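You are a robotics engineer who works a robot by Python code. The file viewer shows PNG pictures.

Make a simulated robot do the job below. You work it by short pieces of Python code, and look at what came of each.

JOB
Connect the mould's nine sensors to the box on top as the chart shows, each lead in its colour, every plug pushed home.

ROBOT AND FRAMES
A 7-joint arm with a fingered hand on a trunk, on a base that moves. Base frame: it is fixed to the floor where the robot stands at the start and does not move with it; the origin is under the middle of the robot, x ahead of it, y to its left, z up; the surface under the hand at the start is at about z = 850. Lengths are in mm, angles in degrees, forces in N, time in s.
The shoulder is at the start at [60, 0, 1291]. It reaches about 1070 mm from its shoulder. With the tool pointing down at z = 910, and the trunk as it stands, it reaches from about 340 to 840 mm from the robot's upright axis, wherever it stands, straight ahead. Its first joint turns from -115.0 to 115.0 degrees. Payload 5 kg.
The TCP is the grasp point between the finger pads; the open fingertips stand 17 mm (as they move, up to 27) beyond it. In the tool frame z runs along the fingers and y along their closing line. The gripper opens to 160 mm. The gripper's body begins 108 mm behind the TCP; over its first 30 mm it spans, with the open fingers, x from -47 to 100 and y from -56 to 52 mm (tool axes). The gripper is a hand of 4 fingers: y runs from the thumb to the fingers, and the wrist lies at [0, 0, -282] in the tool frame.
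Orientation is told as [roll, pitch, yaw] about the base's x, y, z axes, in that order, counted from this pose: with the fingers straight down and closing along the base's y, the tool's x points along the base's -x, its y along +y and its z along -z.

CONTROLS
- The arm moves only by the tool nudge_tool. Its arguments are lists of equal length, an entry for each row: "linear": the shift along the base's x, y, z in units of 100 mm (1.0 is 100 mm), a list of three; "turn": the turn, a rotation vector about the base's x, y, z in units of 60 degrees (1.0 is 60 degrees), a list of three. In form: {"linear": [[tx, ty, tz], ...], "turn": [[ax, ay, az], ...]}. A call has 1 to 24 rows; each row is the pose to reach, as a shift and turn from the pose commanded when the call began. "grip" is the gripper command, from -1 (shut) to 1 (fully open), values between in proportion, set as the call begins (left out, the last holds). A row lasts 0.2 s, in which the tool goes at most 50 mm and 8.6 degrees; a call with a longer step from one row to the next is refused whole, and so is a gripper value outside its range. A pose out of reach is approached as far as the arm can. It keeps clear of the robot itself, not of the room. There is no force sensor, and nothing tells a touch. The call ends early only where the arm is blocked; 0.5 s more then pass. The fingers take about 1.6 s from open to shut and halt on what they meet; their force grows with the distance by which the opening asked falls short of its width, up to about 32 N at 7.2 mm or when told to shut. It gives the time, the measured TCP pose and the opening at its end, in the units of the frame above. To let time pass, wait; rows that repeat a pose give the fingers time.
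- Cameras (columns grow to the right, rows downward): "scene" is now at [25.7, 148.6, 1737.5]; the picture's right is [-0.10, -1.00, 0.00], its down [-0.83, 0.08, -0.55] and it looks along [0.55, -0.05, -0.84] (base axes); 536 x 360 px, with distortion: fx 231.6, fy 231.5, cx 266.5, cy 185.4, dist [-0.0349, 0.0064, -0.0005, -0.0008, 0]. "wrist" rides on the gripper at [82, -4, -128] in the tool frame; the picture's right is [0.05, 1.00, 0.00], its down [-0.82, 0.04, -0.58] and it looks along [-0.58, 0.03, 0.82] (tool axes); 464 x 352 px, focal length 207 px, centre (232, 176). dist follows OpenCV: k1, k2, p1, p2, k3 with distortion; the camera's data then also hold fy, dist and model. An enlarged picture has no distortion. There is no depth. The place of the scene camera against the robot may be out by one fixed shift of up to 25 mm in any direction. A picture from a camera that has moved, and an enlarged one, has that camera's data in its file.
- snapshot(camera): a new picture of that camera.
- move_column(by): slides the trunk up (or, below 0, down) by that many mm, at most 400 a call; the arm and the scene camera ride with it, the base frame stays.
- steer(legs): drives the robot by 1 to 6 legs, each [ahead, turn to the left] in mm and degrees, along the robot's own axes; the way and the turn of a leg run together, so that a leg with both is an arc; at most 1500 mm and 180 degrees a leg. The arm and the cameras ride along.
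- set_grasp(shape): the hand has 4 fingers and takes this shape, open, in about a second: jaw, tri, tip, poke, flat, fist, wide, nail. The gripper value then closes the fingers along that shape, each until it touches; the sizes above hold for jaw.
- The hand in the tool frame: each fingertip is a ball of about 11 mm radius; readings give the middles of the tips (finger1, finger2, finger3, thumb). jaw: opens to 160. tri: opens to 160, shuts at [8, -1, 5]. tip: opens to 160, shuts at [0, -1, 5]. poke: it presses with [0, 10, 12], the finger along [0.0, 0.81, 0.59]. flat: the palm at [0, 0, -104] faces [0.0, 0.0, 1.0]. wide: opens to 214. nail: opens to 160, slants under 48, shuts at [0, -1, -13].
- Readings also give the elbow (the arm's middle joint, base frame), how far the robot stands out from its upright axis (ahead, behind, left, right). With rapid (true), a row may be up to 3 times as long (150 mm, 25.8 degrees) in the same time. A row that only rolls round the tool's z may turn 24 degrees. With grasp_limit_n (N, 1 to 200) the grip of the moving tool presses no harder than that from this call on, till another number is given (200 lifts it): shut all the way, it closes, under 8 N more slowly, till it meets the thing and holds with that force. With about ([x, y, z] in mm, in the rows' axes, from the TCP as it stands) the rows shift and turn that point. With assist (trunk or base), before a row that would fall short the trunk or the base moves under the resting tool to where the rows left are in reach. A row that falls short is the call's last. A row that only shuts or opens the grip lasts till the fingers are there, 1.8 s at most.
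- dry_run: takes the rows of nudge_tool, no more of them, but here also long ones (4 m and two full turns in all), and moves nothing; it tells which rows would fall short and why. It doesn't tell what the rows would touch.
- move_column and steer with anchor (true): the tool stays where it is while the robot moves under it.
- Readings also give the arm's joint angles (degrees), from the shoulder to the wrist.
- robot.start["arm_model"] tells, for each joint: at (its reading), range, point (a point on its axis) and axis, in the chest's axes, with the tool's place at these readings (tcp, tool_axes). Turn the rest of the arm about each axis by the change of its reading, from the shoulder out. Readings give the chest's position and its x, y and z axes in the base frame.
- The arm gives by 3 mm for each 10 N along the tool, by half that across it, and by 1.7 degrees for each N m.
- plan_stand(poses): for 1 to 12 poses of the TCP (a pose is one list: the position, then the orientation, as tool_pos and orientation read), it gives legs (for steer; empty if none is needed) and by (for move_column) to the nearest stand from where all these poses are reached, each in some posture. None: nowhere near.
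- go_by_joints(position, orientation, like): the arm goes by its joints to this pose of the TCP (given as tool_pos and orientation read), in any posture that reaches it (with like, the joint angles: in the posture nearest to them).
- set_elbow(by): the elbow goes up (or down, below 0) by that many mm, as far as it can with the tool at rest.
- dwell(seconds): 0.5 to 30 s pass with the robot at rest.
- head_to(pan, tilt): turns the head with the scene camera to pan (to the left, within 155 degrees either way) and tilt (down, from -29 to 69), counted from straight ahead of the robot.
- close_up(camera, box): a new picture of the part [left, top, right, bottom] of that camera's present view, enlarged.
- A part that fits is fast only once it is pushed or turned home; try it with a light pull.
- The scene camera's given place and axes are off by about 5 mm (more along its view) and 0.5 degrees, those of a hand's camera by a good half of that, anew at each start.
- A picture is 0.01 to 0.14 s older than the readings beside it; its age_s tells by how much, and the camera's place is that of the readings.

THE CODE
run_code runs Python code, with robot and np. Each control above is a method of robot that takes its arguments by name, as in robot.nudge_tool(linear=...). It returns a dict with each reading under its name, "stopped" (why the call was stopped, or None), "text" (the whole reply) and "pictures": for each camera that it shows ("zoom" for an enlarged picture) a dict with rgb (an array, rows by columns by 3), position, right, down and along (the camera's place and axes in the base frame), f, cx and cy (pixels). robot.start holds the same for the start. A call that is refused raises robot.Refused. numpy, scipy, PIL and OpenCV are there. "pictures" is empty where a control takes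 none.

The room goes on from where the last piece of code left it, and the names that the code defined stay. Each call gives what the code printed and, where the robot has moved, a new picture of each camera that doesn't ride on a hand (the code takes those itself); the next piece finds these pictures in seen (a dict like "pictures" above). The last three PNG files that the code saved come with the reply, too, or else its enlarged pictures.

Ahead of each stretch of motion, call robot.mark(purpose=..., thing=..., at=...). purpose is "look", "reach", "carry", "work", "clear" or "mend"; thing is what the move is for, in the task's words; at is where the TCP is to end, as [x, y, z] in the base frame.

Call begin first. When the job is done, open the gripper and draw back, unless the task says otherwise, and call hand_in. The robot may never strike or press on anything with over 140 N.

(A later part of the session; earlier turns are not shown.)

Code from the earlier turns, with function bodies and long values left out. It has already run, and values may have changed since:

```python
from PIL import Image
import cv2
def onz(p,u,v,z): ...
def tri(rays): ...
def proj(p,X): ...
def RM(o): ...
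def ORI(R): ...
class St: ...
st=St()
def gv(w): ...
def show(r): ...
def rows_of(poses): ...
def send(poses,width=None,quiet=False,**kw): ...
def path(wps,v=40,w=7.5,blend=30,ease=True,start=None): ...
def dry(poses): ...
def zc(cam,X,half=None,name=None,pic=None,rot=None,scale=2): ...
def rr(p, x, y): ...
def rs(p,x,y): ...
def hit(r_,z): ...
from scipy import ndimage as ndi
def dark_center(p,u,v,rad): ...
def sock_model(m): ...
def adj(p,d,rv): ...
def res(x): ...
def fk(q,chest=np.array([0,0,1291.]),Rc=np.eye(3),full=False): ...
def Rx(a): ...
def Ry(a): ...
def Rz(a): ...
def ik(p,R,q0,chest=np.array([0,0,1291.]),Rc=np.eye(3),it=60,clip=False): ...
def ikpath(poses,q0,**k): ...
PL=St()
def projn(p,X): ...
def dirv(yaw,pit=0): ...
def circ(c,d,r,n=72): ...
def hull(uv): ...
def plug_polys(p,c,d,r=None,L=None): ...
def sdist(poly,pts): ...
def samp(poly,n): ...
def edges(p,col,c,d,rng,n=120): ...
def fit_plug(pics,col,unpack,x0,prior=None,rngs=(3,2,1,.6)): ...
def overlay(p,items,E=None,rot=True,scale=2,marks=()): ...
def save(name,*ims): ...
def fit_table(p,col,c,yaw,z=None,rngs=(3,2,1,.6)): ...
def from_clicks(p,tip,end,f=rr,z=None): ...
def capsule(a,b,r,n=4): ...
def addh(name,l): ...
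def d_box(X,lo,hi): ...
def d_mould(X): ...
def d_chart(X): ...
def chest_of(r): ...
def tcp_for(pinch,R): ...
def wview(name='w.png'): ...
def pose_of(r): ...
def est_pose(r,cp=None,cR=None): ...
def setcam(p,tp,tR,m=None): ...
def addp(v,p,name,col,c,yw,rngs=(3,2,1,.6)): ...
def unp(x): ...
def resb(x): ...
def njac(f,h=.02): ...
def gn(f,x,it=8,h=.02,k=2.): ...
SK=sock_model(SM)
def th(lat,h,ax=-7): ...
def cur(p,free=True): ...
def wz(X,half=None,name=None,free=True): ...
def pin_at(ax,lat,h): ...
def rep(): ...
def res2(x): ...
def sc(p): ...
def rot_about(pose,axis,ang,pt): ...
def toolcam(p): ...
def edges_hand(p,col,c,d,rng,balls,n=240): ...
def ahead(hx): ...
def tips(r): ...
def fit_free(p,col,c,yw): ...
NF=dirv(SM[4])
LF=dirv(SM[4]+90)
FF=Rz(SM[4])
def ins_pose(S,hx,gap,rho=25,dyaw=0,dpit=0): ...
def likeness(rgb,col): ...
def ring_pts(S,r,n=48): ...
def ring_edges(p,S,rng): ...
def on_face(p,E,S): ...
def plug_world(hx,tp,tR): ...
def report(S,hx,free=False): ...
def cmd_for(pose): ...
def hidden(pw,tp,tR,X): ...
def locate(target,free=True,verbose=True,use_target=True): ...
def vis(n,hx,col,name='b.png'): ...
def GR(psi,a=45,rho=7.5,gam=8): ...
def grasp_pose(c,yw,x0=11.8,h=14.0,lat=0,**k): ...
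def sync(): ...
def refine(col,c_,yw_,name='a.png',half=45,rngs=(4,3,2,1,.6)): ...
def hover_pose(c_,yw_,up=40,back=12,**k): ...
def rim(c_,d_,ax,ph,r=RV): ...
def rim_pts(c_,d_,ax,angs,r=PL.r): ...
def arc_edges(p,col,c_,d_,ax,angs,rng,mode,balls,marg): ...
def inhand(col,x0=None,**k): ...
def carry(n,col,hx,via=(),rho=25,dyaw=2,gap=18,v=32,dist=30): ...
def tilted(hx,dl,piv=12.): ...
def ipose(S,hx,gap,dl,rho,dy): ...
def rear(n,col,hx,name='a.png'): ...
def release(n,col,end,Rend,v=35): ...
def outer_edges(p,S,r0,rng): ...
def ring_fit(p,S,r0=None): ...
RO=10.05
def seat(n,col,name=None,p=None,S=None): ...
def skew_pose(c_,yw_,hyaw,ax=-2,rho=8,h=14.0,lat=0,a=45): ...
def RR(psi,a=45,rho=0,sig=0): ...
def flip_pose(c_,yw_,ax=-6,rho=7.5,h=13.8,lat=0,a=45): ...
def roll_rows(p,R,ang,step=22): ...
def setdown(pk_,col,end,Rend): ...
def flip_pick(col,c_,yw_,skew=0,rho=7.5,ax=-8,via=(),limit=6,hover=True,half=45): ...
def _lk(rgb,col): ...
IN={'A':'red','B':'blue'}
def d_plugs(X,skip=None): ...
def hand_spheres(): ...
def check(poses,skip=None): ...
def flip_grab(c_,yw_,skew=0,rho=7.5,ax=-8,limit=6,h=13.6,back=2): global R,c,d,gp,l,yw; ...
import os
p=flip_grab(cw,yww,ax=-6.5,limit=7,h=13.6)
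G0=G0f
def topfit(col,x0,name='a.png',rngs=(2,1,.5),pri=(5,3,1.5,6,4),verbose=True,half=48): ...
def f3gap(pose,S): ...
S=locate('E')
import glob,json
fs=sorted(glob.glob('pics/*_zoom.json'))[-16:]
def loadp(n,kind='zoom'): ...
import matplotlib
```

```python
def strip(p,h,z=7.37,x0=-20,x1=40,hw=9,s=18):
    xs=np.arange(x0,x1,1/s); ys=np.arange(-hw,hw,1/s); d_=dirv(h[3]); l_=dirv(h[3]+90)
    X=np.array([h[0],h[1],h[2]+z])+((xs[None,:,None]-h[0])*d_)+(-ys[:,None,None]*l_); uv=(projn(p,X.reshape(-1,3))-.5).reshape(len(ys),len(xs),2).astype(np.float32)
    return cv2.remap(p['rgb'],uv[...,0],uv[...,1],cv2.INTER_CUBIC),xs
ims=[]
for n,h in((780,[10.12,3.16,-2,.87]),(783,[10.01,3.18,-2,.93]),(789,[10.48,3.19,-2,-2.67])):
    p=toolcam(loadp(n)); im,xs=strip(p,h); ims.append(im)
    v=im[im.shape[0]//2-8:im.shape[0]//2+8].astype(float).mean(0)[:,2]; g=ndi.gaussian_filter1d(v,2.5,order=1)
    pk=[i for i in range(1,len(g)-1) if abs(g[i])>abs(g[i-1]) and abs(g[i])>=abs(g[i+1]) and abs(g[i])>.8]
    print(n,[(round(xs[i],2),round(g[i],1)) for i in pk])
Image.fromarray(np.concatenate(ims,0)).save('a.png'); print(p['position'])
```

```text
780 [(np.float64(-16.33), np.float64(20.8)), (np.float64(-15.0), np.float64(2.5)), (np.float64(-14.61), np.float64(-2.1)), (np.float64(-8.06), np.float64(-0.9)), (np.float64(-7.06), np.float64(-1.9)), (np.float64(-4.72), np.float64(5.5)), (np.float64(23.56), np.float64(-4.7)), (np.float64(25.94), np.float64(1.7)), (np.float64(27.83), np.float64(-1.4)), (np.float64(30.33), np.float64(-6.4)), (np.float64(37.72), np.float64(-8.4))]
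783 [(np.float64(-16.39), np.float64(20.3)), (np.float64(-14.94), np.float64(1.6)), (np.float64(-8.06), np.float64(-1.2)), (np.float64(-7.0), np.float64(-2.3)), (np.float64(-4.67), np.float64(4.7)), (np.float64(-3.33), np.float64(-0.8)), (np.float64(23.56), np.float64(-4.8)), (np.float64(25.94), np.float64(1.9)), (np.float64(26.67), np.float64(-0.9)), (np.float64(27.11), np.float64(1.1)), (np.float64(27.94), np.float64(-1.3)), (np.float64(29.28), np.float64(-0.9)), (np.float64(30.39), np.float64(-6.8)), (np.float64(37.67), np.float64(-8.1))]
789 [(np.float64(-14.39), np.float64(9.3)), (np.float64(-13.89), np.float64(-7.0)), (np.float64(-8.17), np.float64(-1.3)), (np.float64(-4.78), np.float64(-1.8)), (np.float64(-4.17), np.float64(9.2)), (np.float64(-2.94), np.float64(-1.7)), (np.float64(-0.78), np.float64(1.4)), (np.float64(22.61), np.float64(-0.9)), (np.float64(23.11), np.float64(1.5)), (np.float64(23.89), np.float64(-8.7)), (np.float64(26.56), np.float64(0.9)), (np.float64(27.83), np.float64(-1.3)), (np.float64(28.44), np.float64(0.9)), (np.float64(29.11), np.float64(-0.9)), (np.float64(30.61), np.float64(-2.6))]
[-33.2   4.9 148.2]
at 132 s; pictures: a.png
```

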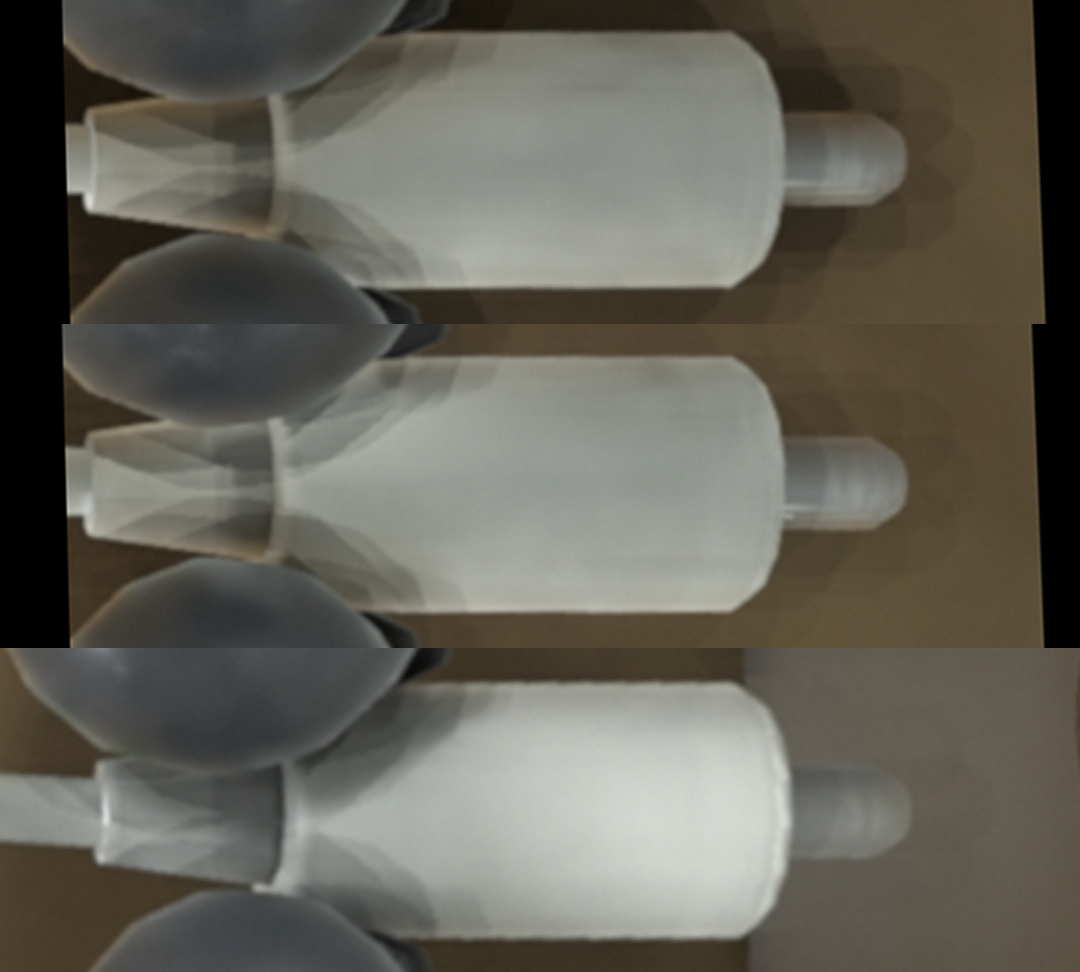

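```python
hx=np.array([10.5,3.19,-2.25,-2.67,-1.1]); rho=-12
for s in [(10,0,5),(3,0,6),(0,0,6),(-2.5,0,6),(-4,3,6),(-4.7,8,5),(-5.2,13,4.5),(-5.7,18,4),(-6,23,4),(-9,23,4)]:
    q=ipose(S,hx,s[0],s[1],rho,-s[2]); print(s,f3gap(q,S))
robot.mark(purpose='work',thing='push white plug into socket E',at=list(map(float,SK['E']-NF*27)))
pa=[cmd_for(ipose(S,hx,g_,0,rho,-dy)) for g_,dy in((10,6),(3,6))]; check(pa)
send(pa,quiet=True)
h=topfit('white',hx,half=45,name='a.png'); S2=locate('E'); report(S2,hx,True); report(S2,h,True)
```

```text
(10, 0, 5) (np.float64(14.6), np.float64(-92.0))
(3, 0, 6) (np.float64(9.3), np.float64(-92.0))
(0, 0, 6) (np.float64(6.3), np.float64(-92.0))
(-2.5, 0, 6) (np.float64(3.8), np.float64(-92.0))
(-4, 3, 6) (np.float64(3.4), np.float64(-91.0))
(-4.7, 8, 5) (np.float64(3.0), np.float64(-91.0))
(-5.2, 13, 4.5) (np.float64(3.9), np.float64(-90.0))
(-5.7, 18, 4) (np.float64(5.0), np.float64(-90.0))
(-6, 23, 4) (np.float64(7.3), np.float64(-89.0))
(-9, 23, 4) (np.float64(4.3), np.float64(-89.0))
clearance {'table': (49.8, 'f3', 1), 'mould': (9.5, 'f1', 1), 'chart': (359.9, 'arm', 1), 'plugs': (42.4, 'th', 1)} rows 2 | every row is in reach
top fit [10.48, 3.19, -2.56, -2.67, -3.27, 0.78] sd [0.32, 0.03, 0.9, 0.2, 1.94, 0.28] res 0.10 96
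socket E shift [-0.15, 0.83, -0.71, 0.02, 0.0, 0.04] sd [0.05, 0.03, 0.11] {'E': (31, [0.7, -1.1]), 'C': (48, [0.9, -1.0]), 'D': (48, [0.8, -1.0]), 'F': (48, [0.7, -0.9]), 'G': (43, [0.7, -0.8]), 'H': (15, [0.8, -0.8])}
tip-socket (in,left,up) [-3.5 -1.2 -0.1] yaw -5.8 pitch 1.1 give [-0.4  0.2  0.1] [-0.1, 0.12, 0.03] w 1.9
tip-socket (in,left,up) [-3.5 -1.4 -1.3] yaw -6.2 pitch -1.0 give [-0.4  0.2  0.1] [-0.1, 0.12, 0.03] w 1.9
at 133 s; pictures: scene, a.png
```

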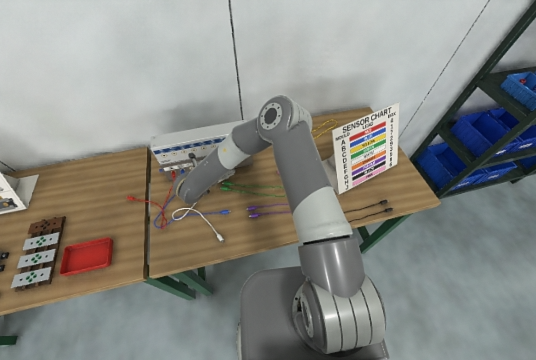

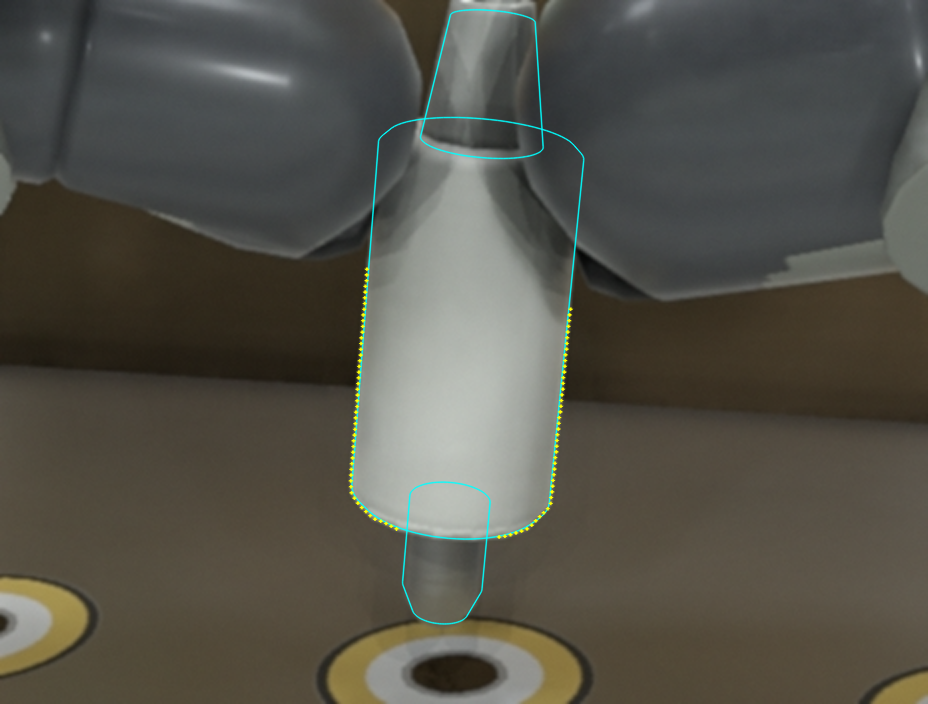

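```python
S=S2+[0,0,.4]; sync()
pa=[cmd_for(ipose(S,hx,g_,0,rho,-dy)) for g_,dy in((0.5,6),(-2.8,6))]
send(pa,quiet=True)
def vis2(n,hx,col,name='a.png',half=45):
    h=topfit(col,hx,half=half,name=name); S=locate(n,free=False,verbose=False,use_target=False)
    for hh in(hx,h):
        tip,d_=plug_world(hh,st.tp,st.tR); dd=d_@FF
        print('   tip-socket',(tip-S)@FF,'yaw %.1f pitch %.1f'%(np.degrees(np.arctan2(dd[1],dd[0])),np.degrees(np.arcsin(dd[2]))))
    print('   give by sight',(st.tp-S+SK[n]-st.p)@FF,'by reading',(st.tp-st.p)@FF,'w',st.last['width'],'f',f3gap((st.tp,st.tR),S)[0])
    return h
h=vis2('E',hx,'white')
```

```text
top fit [10.43, 2.97, -2.69, -3.01, -3.83, 0.77] sd [0.32, 0.03, 0.91, 0.21, 1.97, 0.28] res 0.10 94
   tip-socket [2.2 0.6 0.8] yaw -5.8 pitch 1.4
   tip-socket [ 2.1 -0.1 -0.6] yaw -6.7 pitch -1.2
   give by sight [-0.8  0.3  1.1] by reading [-1.   0.6  0.8] w 1.9 f 3.1
at 134 s; pictures: scene, a.png
```

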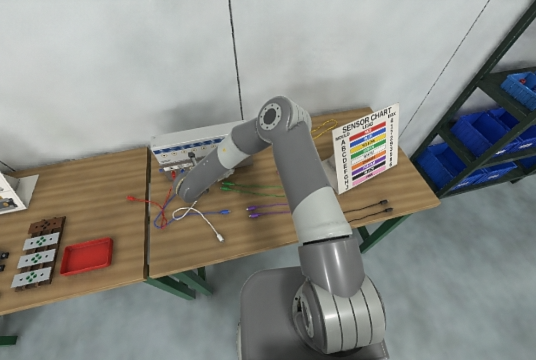

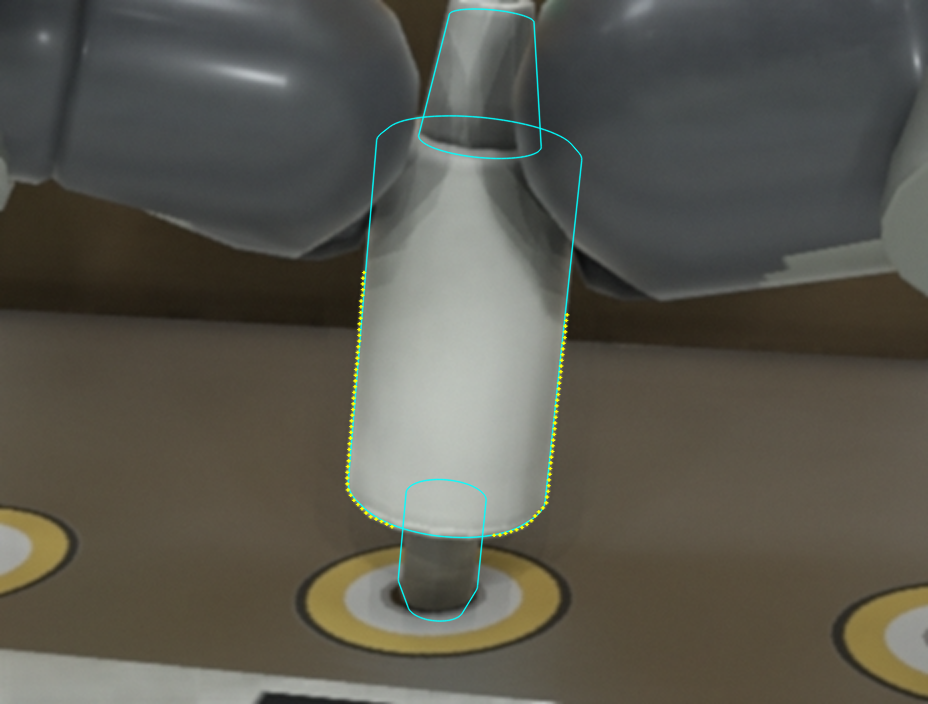

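```python
def ipose(S,hx,gap,dl,rho,dy):
    """dy: turn of the plug about the rolled upright axis, which takes the spare finger back"""
    h=tilted(hx,dl,piv=hx[0]-.8); Ph=Rz(h[3])@Ry(-h[4]); Rw=FF@Rx(rho)@Rz(dy)@Ph.T
    tip=h[:3]+dirv(h[3],h[4])*(PL.L/2+PL.pin-3)
    return S-NF*(gap+3)-Rw@tip,Rw@G0
hx=np.array([10.45,3.05,-2.3,-2.9,-1.8])
seq=[(-4,3,6),(-4.8,8,5.3),(-5.4,13,4.6),(-6,18,3.8),(-6.6,23,3)]
pa=[cmd_for(ipose(S+[0,0,.3],hx,g_,dl,rho,-dy)) for g_,dl,dy in seq]; check(pa); print([f3gap(ipose(S,hx,g_,dl,rho,-dy),S)[0] for g_,dl,dy in seq])
send(pa,quiet=True)
h=vis2('E',tilted(hx,23,hx[0]-.8),'white')
```

```text
clearance {'table': (48.2, 'f3', 4), 'mould': (2.3, 'f1', 1), 'chart': (340.7, 'arm', 4), 'plugs': (38.1, 'th', 0)} rows 5 | every row is in reach
[np.float64(2.2), np.float64(2.2), np.float64(2.7), np.float64(3.1), np.float64(3.7)]
top fit [8.99, 2.58, -6.77, -4.16, -26.0, 0.76] sd [0.39, 0.04, 0.98, 0.26, 2.16, 0.27] res 0.11 76
   tip-socket [4.2 1.1 0.4] yaw -2.8 pitch 0.6
   tip-socket [ 4.  -0.2 -0.8] yaw -4.2 pitch -0.4
   give by sight [-2.6  0.6  0.5] by reading [-2.3  1.4  1.5] w 1.7 f 6.0
at 135 s; pictures: scene, a.png
```

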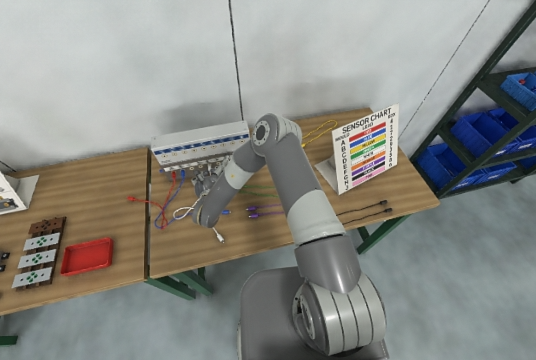

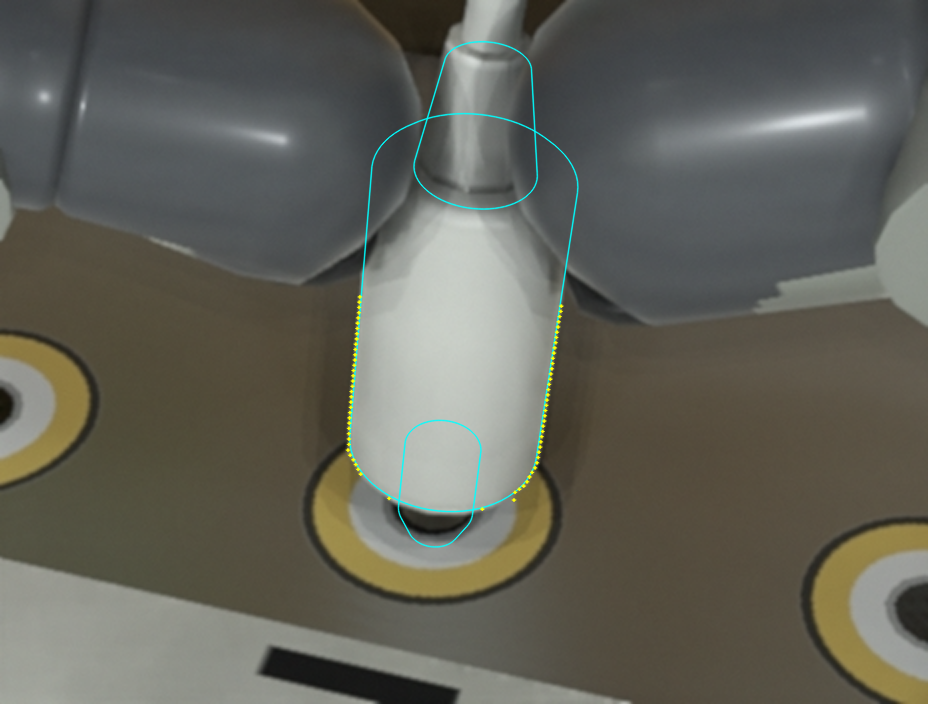

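```python
seq=[(-9,26,3,.8),(-12.5,26,3,1.6),(-15.5,26,3,2.2),(-17.5,26,3,2.6)]
pa=[cmd_for(ipose(S+[0,0,dz],hx,g_,dl,rho,-dy)) for g_,dl,dy,dz in seq]
send(pa,quiet=True)
h=vis2('E',tilted(hx,26,hx[0]-.8),'white')
```

```text
top fit [11.03, 2.25, -9.91, -6.15, -46.1, 0.72] sd [0.53, 0.06, 1.17, 0.26, 1.59, 0.29] res 0.41 115
   tip-socket [10.1  1.3  1.7] yaw -2.7 pitch 0.5
   tip-socket [11.9 -2.4 -7.5] yaw -8.7 pitch -16.9
   give by sight [-7.6  0.6 -0.5] by reading [-6.9  0.9  0.6] w 2.4 f 1.5
at 136 s; pictures: scene, a.png
```

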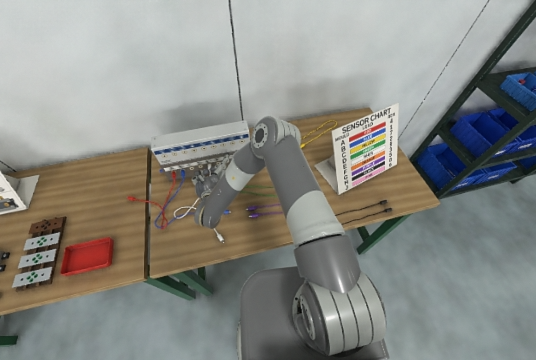

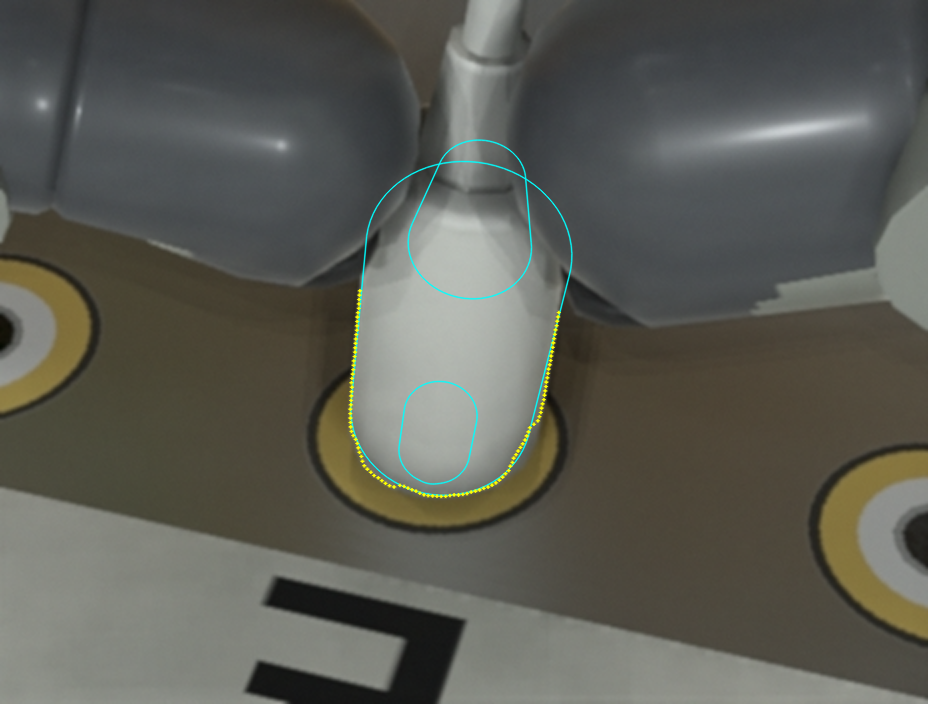

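```python
def flushview(n,name='a.png',gaps=(0,)):
    S_=locate(n,free=False,verbose=False,use_target=False); p=setcam(zc('wrist',S_-NF*6),st.tp,st.tR); q=ring_fit(p,S_)
    if q: S_=q[0]
    im=overlay(p,[],None,scale=4,marks=[ring_pts(S_,RO)]+[rim(S_-NF*(g_+.5),NF,0,0) for g_ in gaps]); raw=overlay(p,[],None,scale=4)
    u,v=projn(p,S_)[0]; H,W=p['rgb'].shape[:2]; u=int((W-u)*4); v=int((H-v)*4); sl=np.s_[max(0,v-400):v+300,max(0,u-380):u+380]
    save(name,im[sl],raw[sl]); return p,S_
p_,S_=flushview('E')
```

```text
at 136 s; pictures: a.png
```

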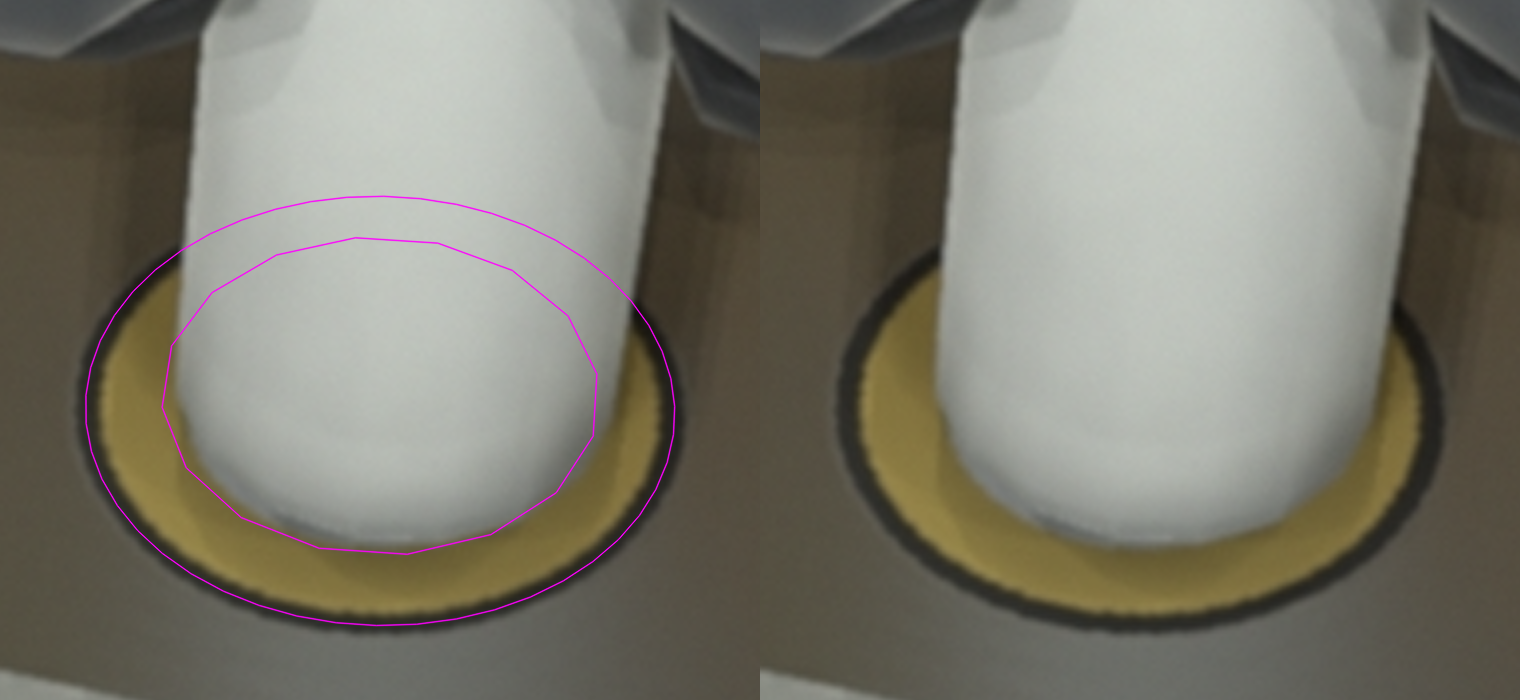

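```python
pa=[cmd_for(ipose(S+[0,0,2.8]-LF*.6,hx,-21,27,rho,-3.2))]
send(pa,quiet=True)
p_,S_=flushview('E'); print((st.tp-st.p)@FF,st.last['width'],f3gap((st.tp,st.tR),S_))
```

```text
[-10.1   1.7   0.4] 2.7 (np.float64(1.8), np.float64(-86.0))
at 137 s; pictures: scene, a.png
```

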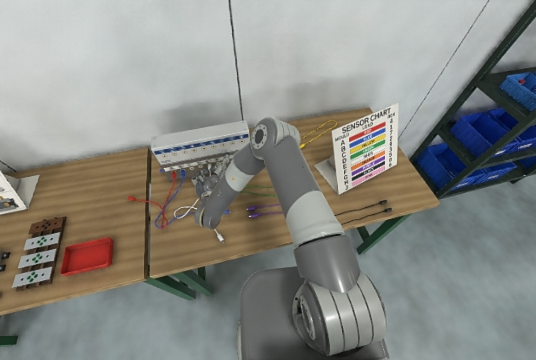

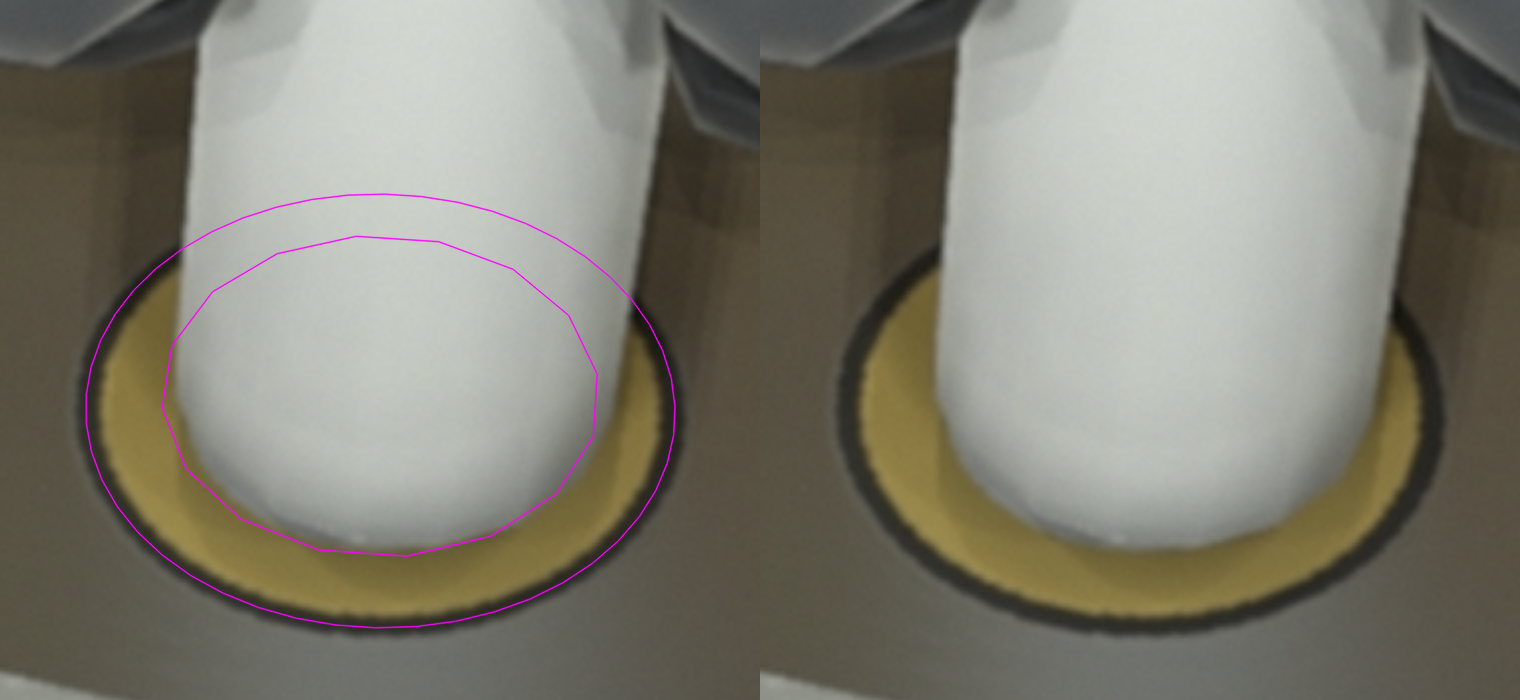

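```python
robot.mark(purpose='work',thing='light pull on white plug in socket E',at=list(map(float,SK['E']-NF*28)))
pa=[cmd_for(ipose(S+[0,0,dz]-LF*.6,hx,g_,26,rho,-3)) for g_,dz in((-14,1.6),(-8.3,.4))]
send(pa,quiet=True)
p_,S_=flushview('E'); print((st.tp-st.p)@FF,st.last['width'],f3gap((st.tp,st.tR),S_))
```

```text
[ 1.4 -0.5  0.8] 0.3 (np.float64(3.0), np.float64(-88.0))
at 138 s; pictures: scene, a.png
```

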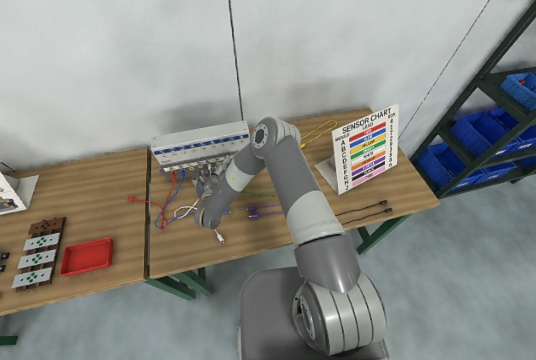

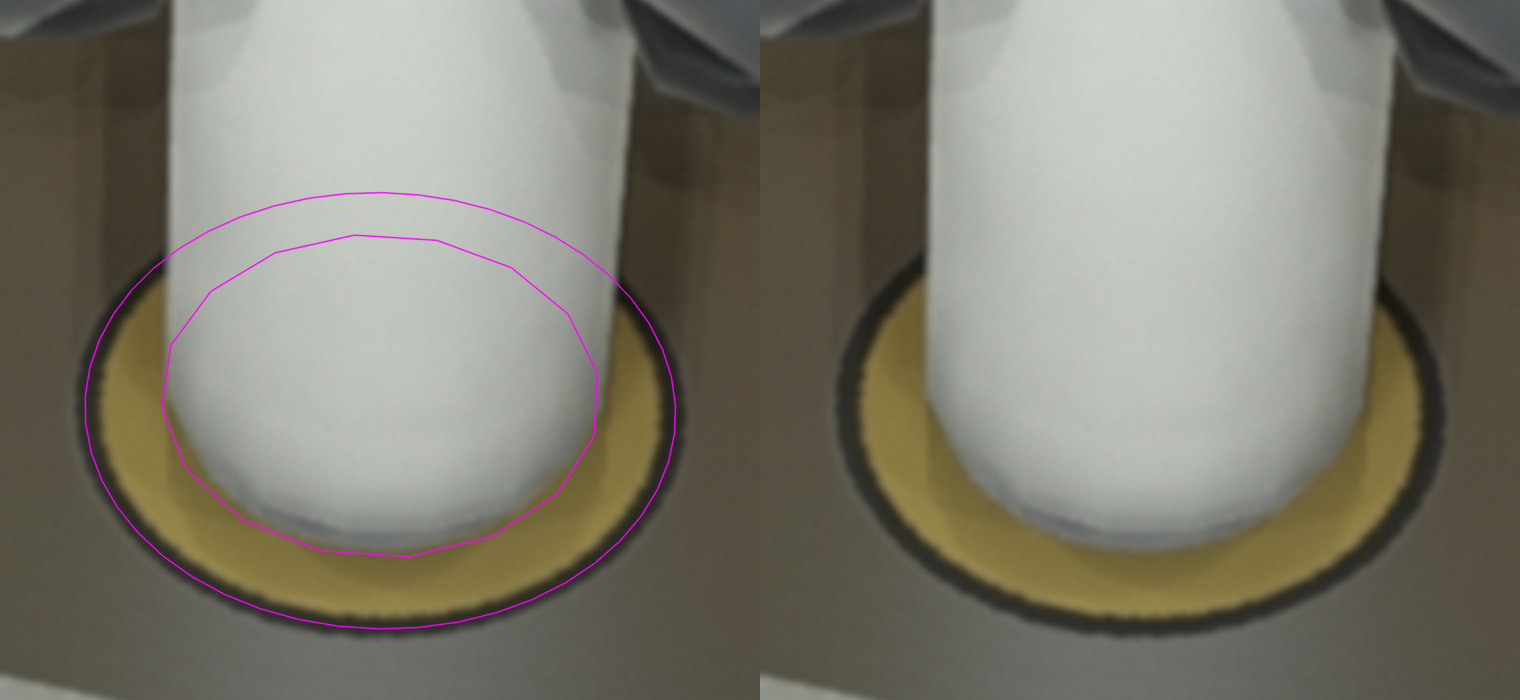

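```python
send([cmd_for(ipose(S+[0,0,.4]-LF*.6,hx,-10.8,26,rho,-3))],quiet=True)
p_,S_=flushview('E'); print((st.tp-st.p)@FF,st.last['width'],f3gap((st.tp,st.tR),S_))
```

```text
[-0.2  0.3  1.1] 0.3 (np.float64(3.0), np.float64(-88.0))
at 138 s; pictures: scene, a.png
```

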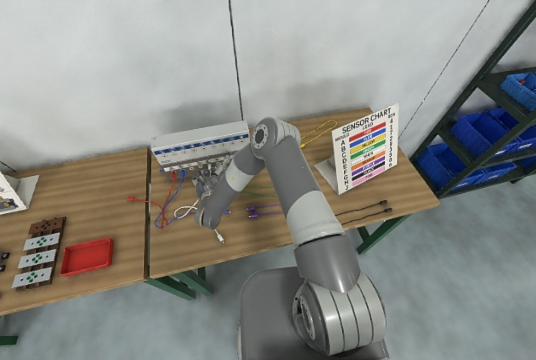

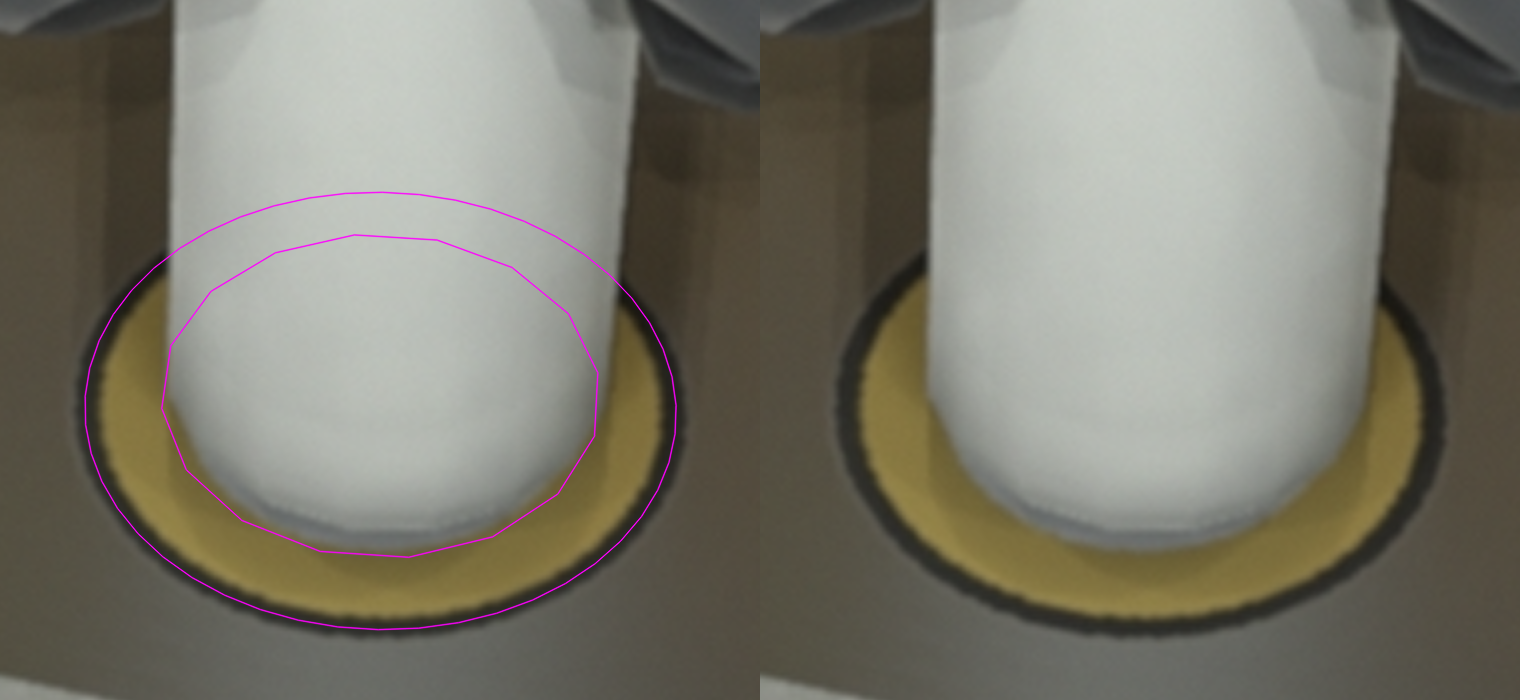

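```python
IN['E']='white'
end=np.array([625,300,985.]); Rend=RR(10,45,-7.5,180)
release('E','white',end,Rend)
x=seat('E','white',name='b.png'); p_,S_=flushview('E'); wview()
```

```text
clearance {'table': (43.6, 'palm', 0), 'mould': (19.9, 'f1', 0), 'chart': (337.0, 'arm', 0), 'plugs': (9.2, 'th', 0)} rows 7 | every row is in reach
t 141.6 pos [625.4, 301.3, 985.8] ori [10.4, 44.7, -162.3] w 24.4 stopped None
  cmd [625. 300. 985.] [  10.5   44.5 -162.6] tips [[29.2, 123.3, -13.0], [0.3, 23.3, -13.0], [-29.9, 121.6, -13.1], [0.0, -25.2, -14.1]] q [5.3, 62.2, 52.2, 116.6, 71.2, -73.9, 46.2] elb [416.5, -2.9, 1449.0] chest [-0.7, -1.1, 1289.8]
seat E white gap 1.10 yaw -1.2 pitch -10.6 res 0.28 88 ring ([-0.08, -0.07, 10.05], 40)
at 142 s; pictures: scene, b.png, a.png, w.png
```

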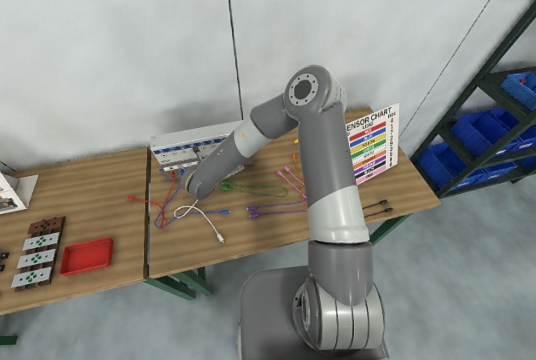

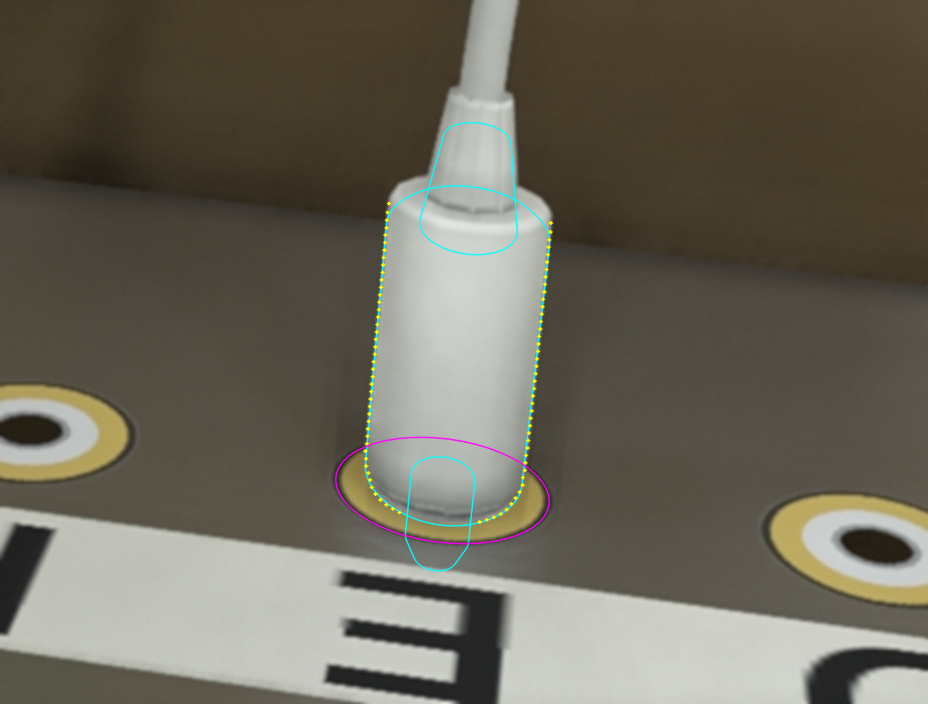

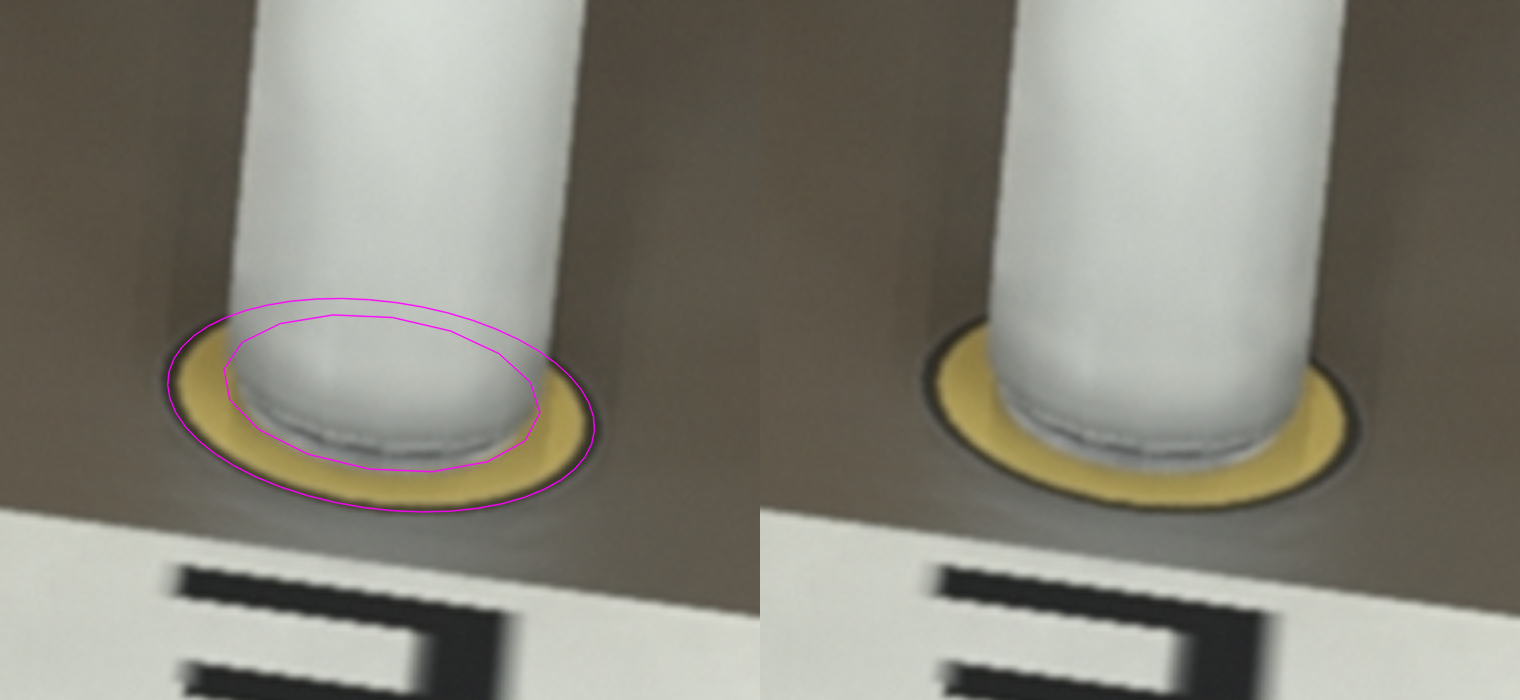

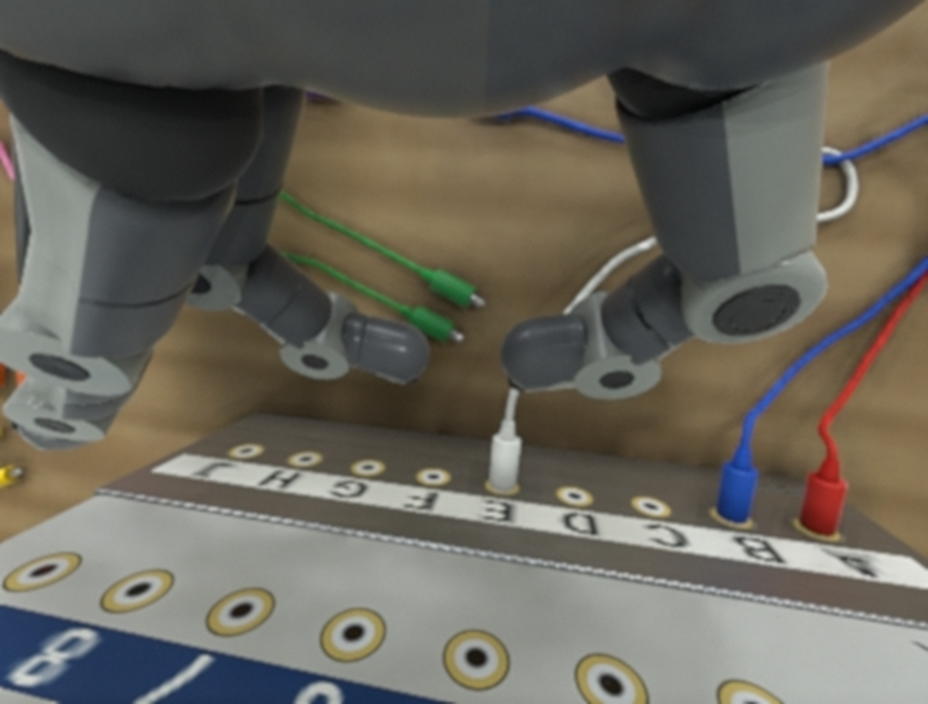

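```python
xa=seat('A','red'); ia=st.sim; xb=seat('B','blue'); ib=st.sim
p_,S_=flushview('A',name='a.png'); p_,S_=flushview('B',name='b.png')
p_,S_=flushview('E',name='c.png')
q=overlay(p_,[(S_-NF*(g_+PL.L/2),NF) for g_ in (0.9,)],None,scale=3); save('c.png',q)
```

```text
seat A red gap 0.80 yaw 3.1 pitch -3.7 res 0.21 103 ring ([-0.1, -0.1, 10.03], 31)
seat B blue gap 0.62 yaw 0.9 pitch -1.2 res 0.16 103 ring ([-0.01, -0.21, 10.03], 27)
at 142 s; pictures: a.png, b.png, c.png
```

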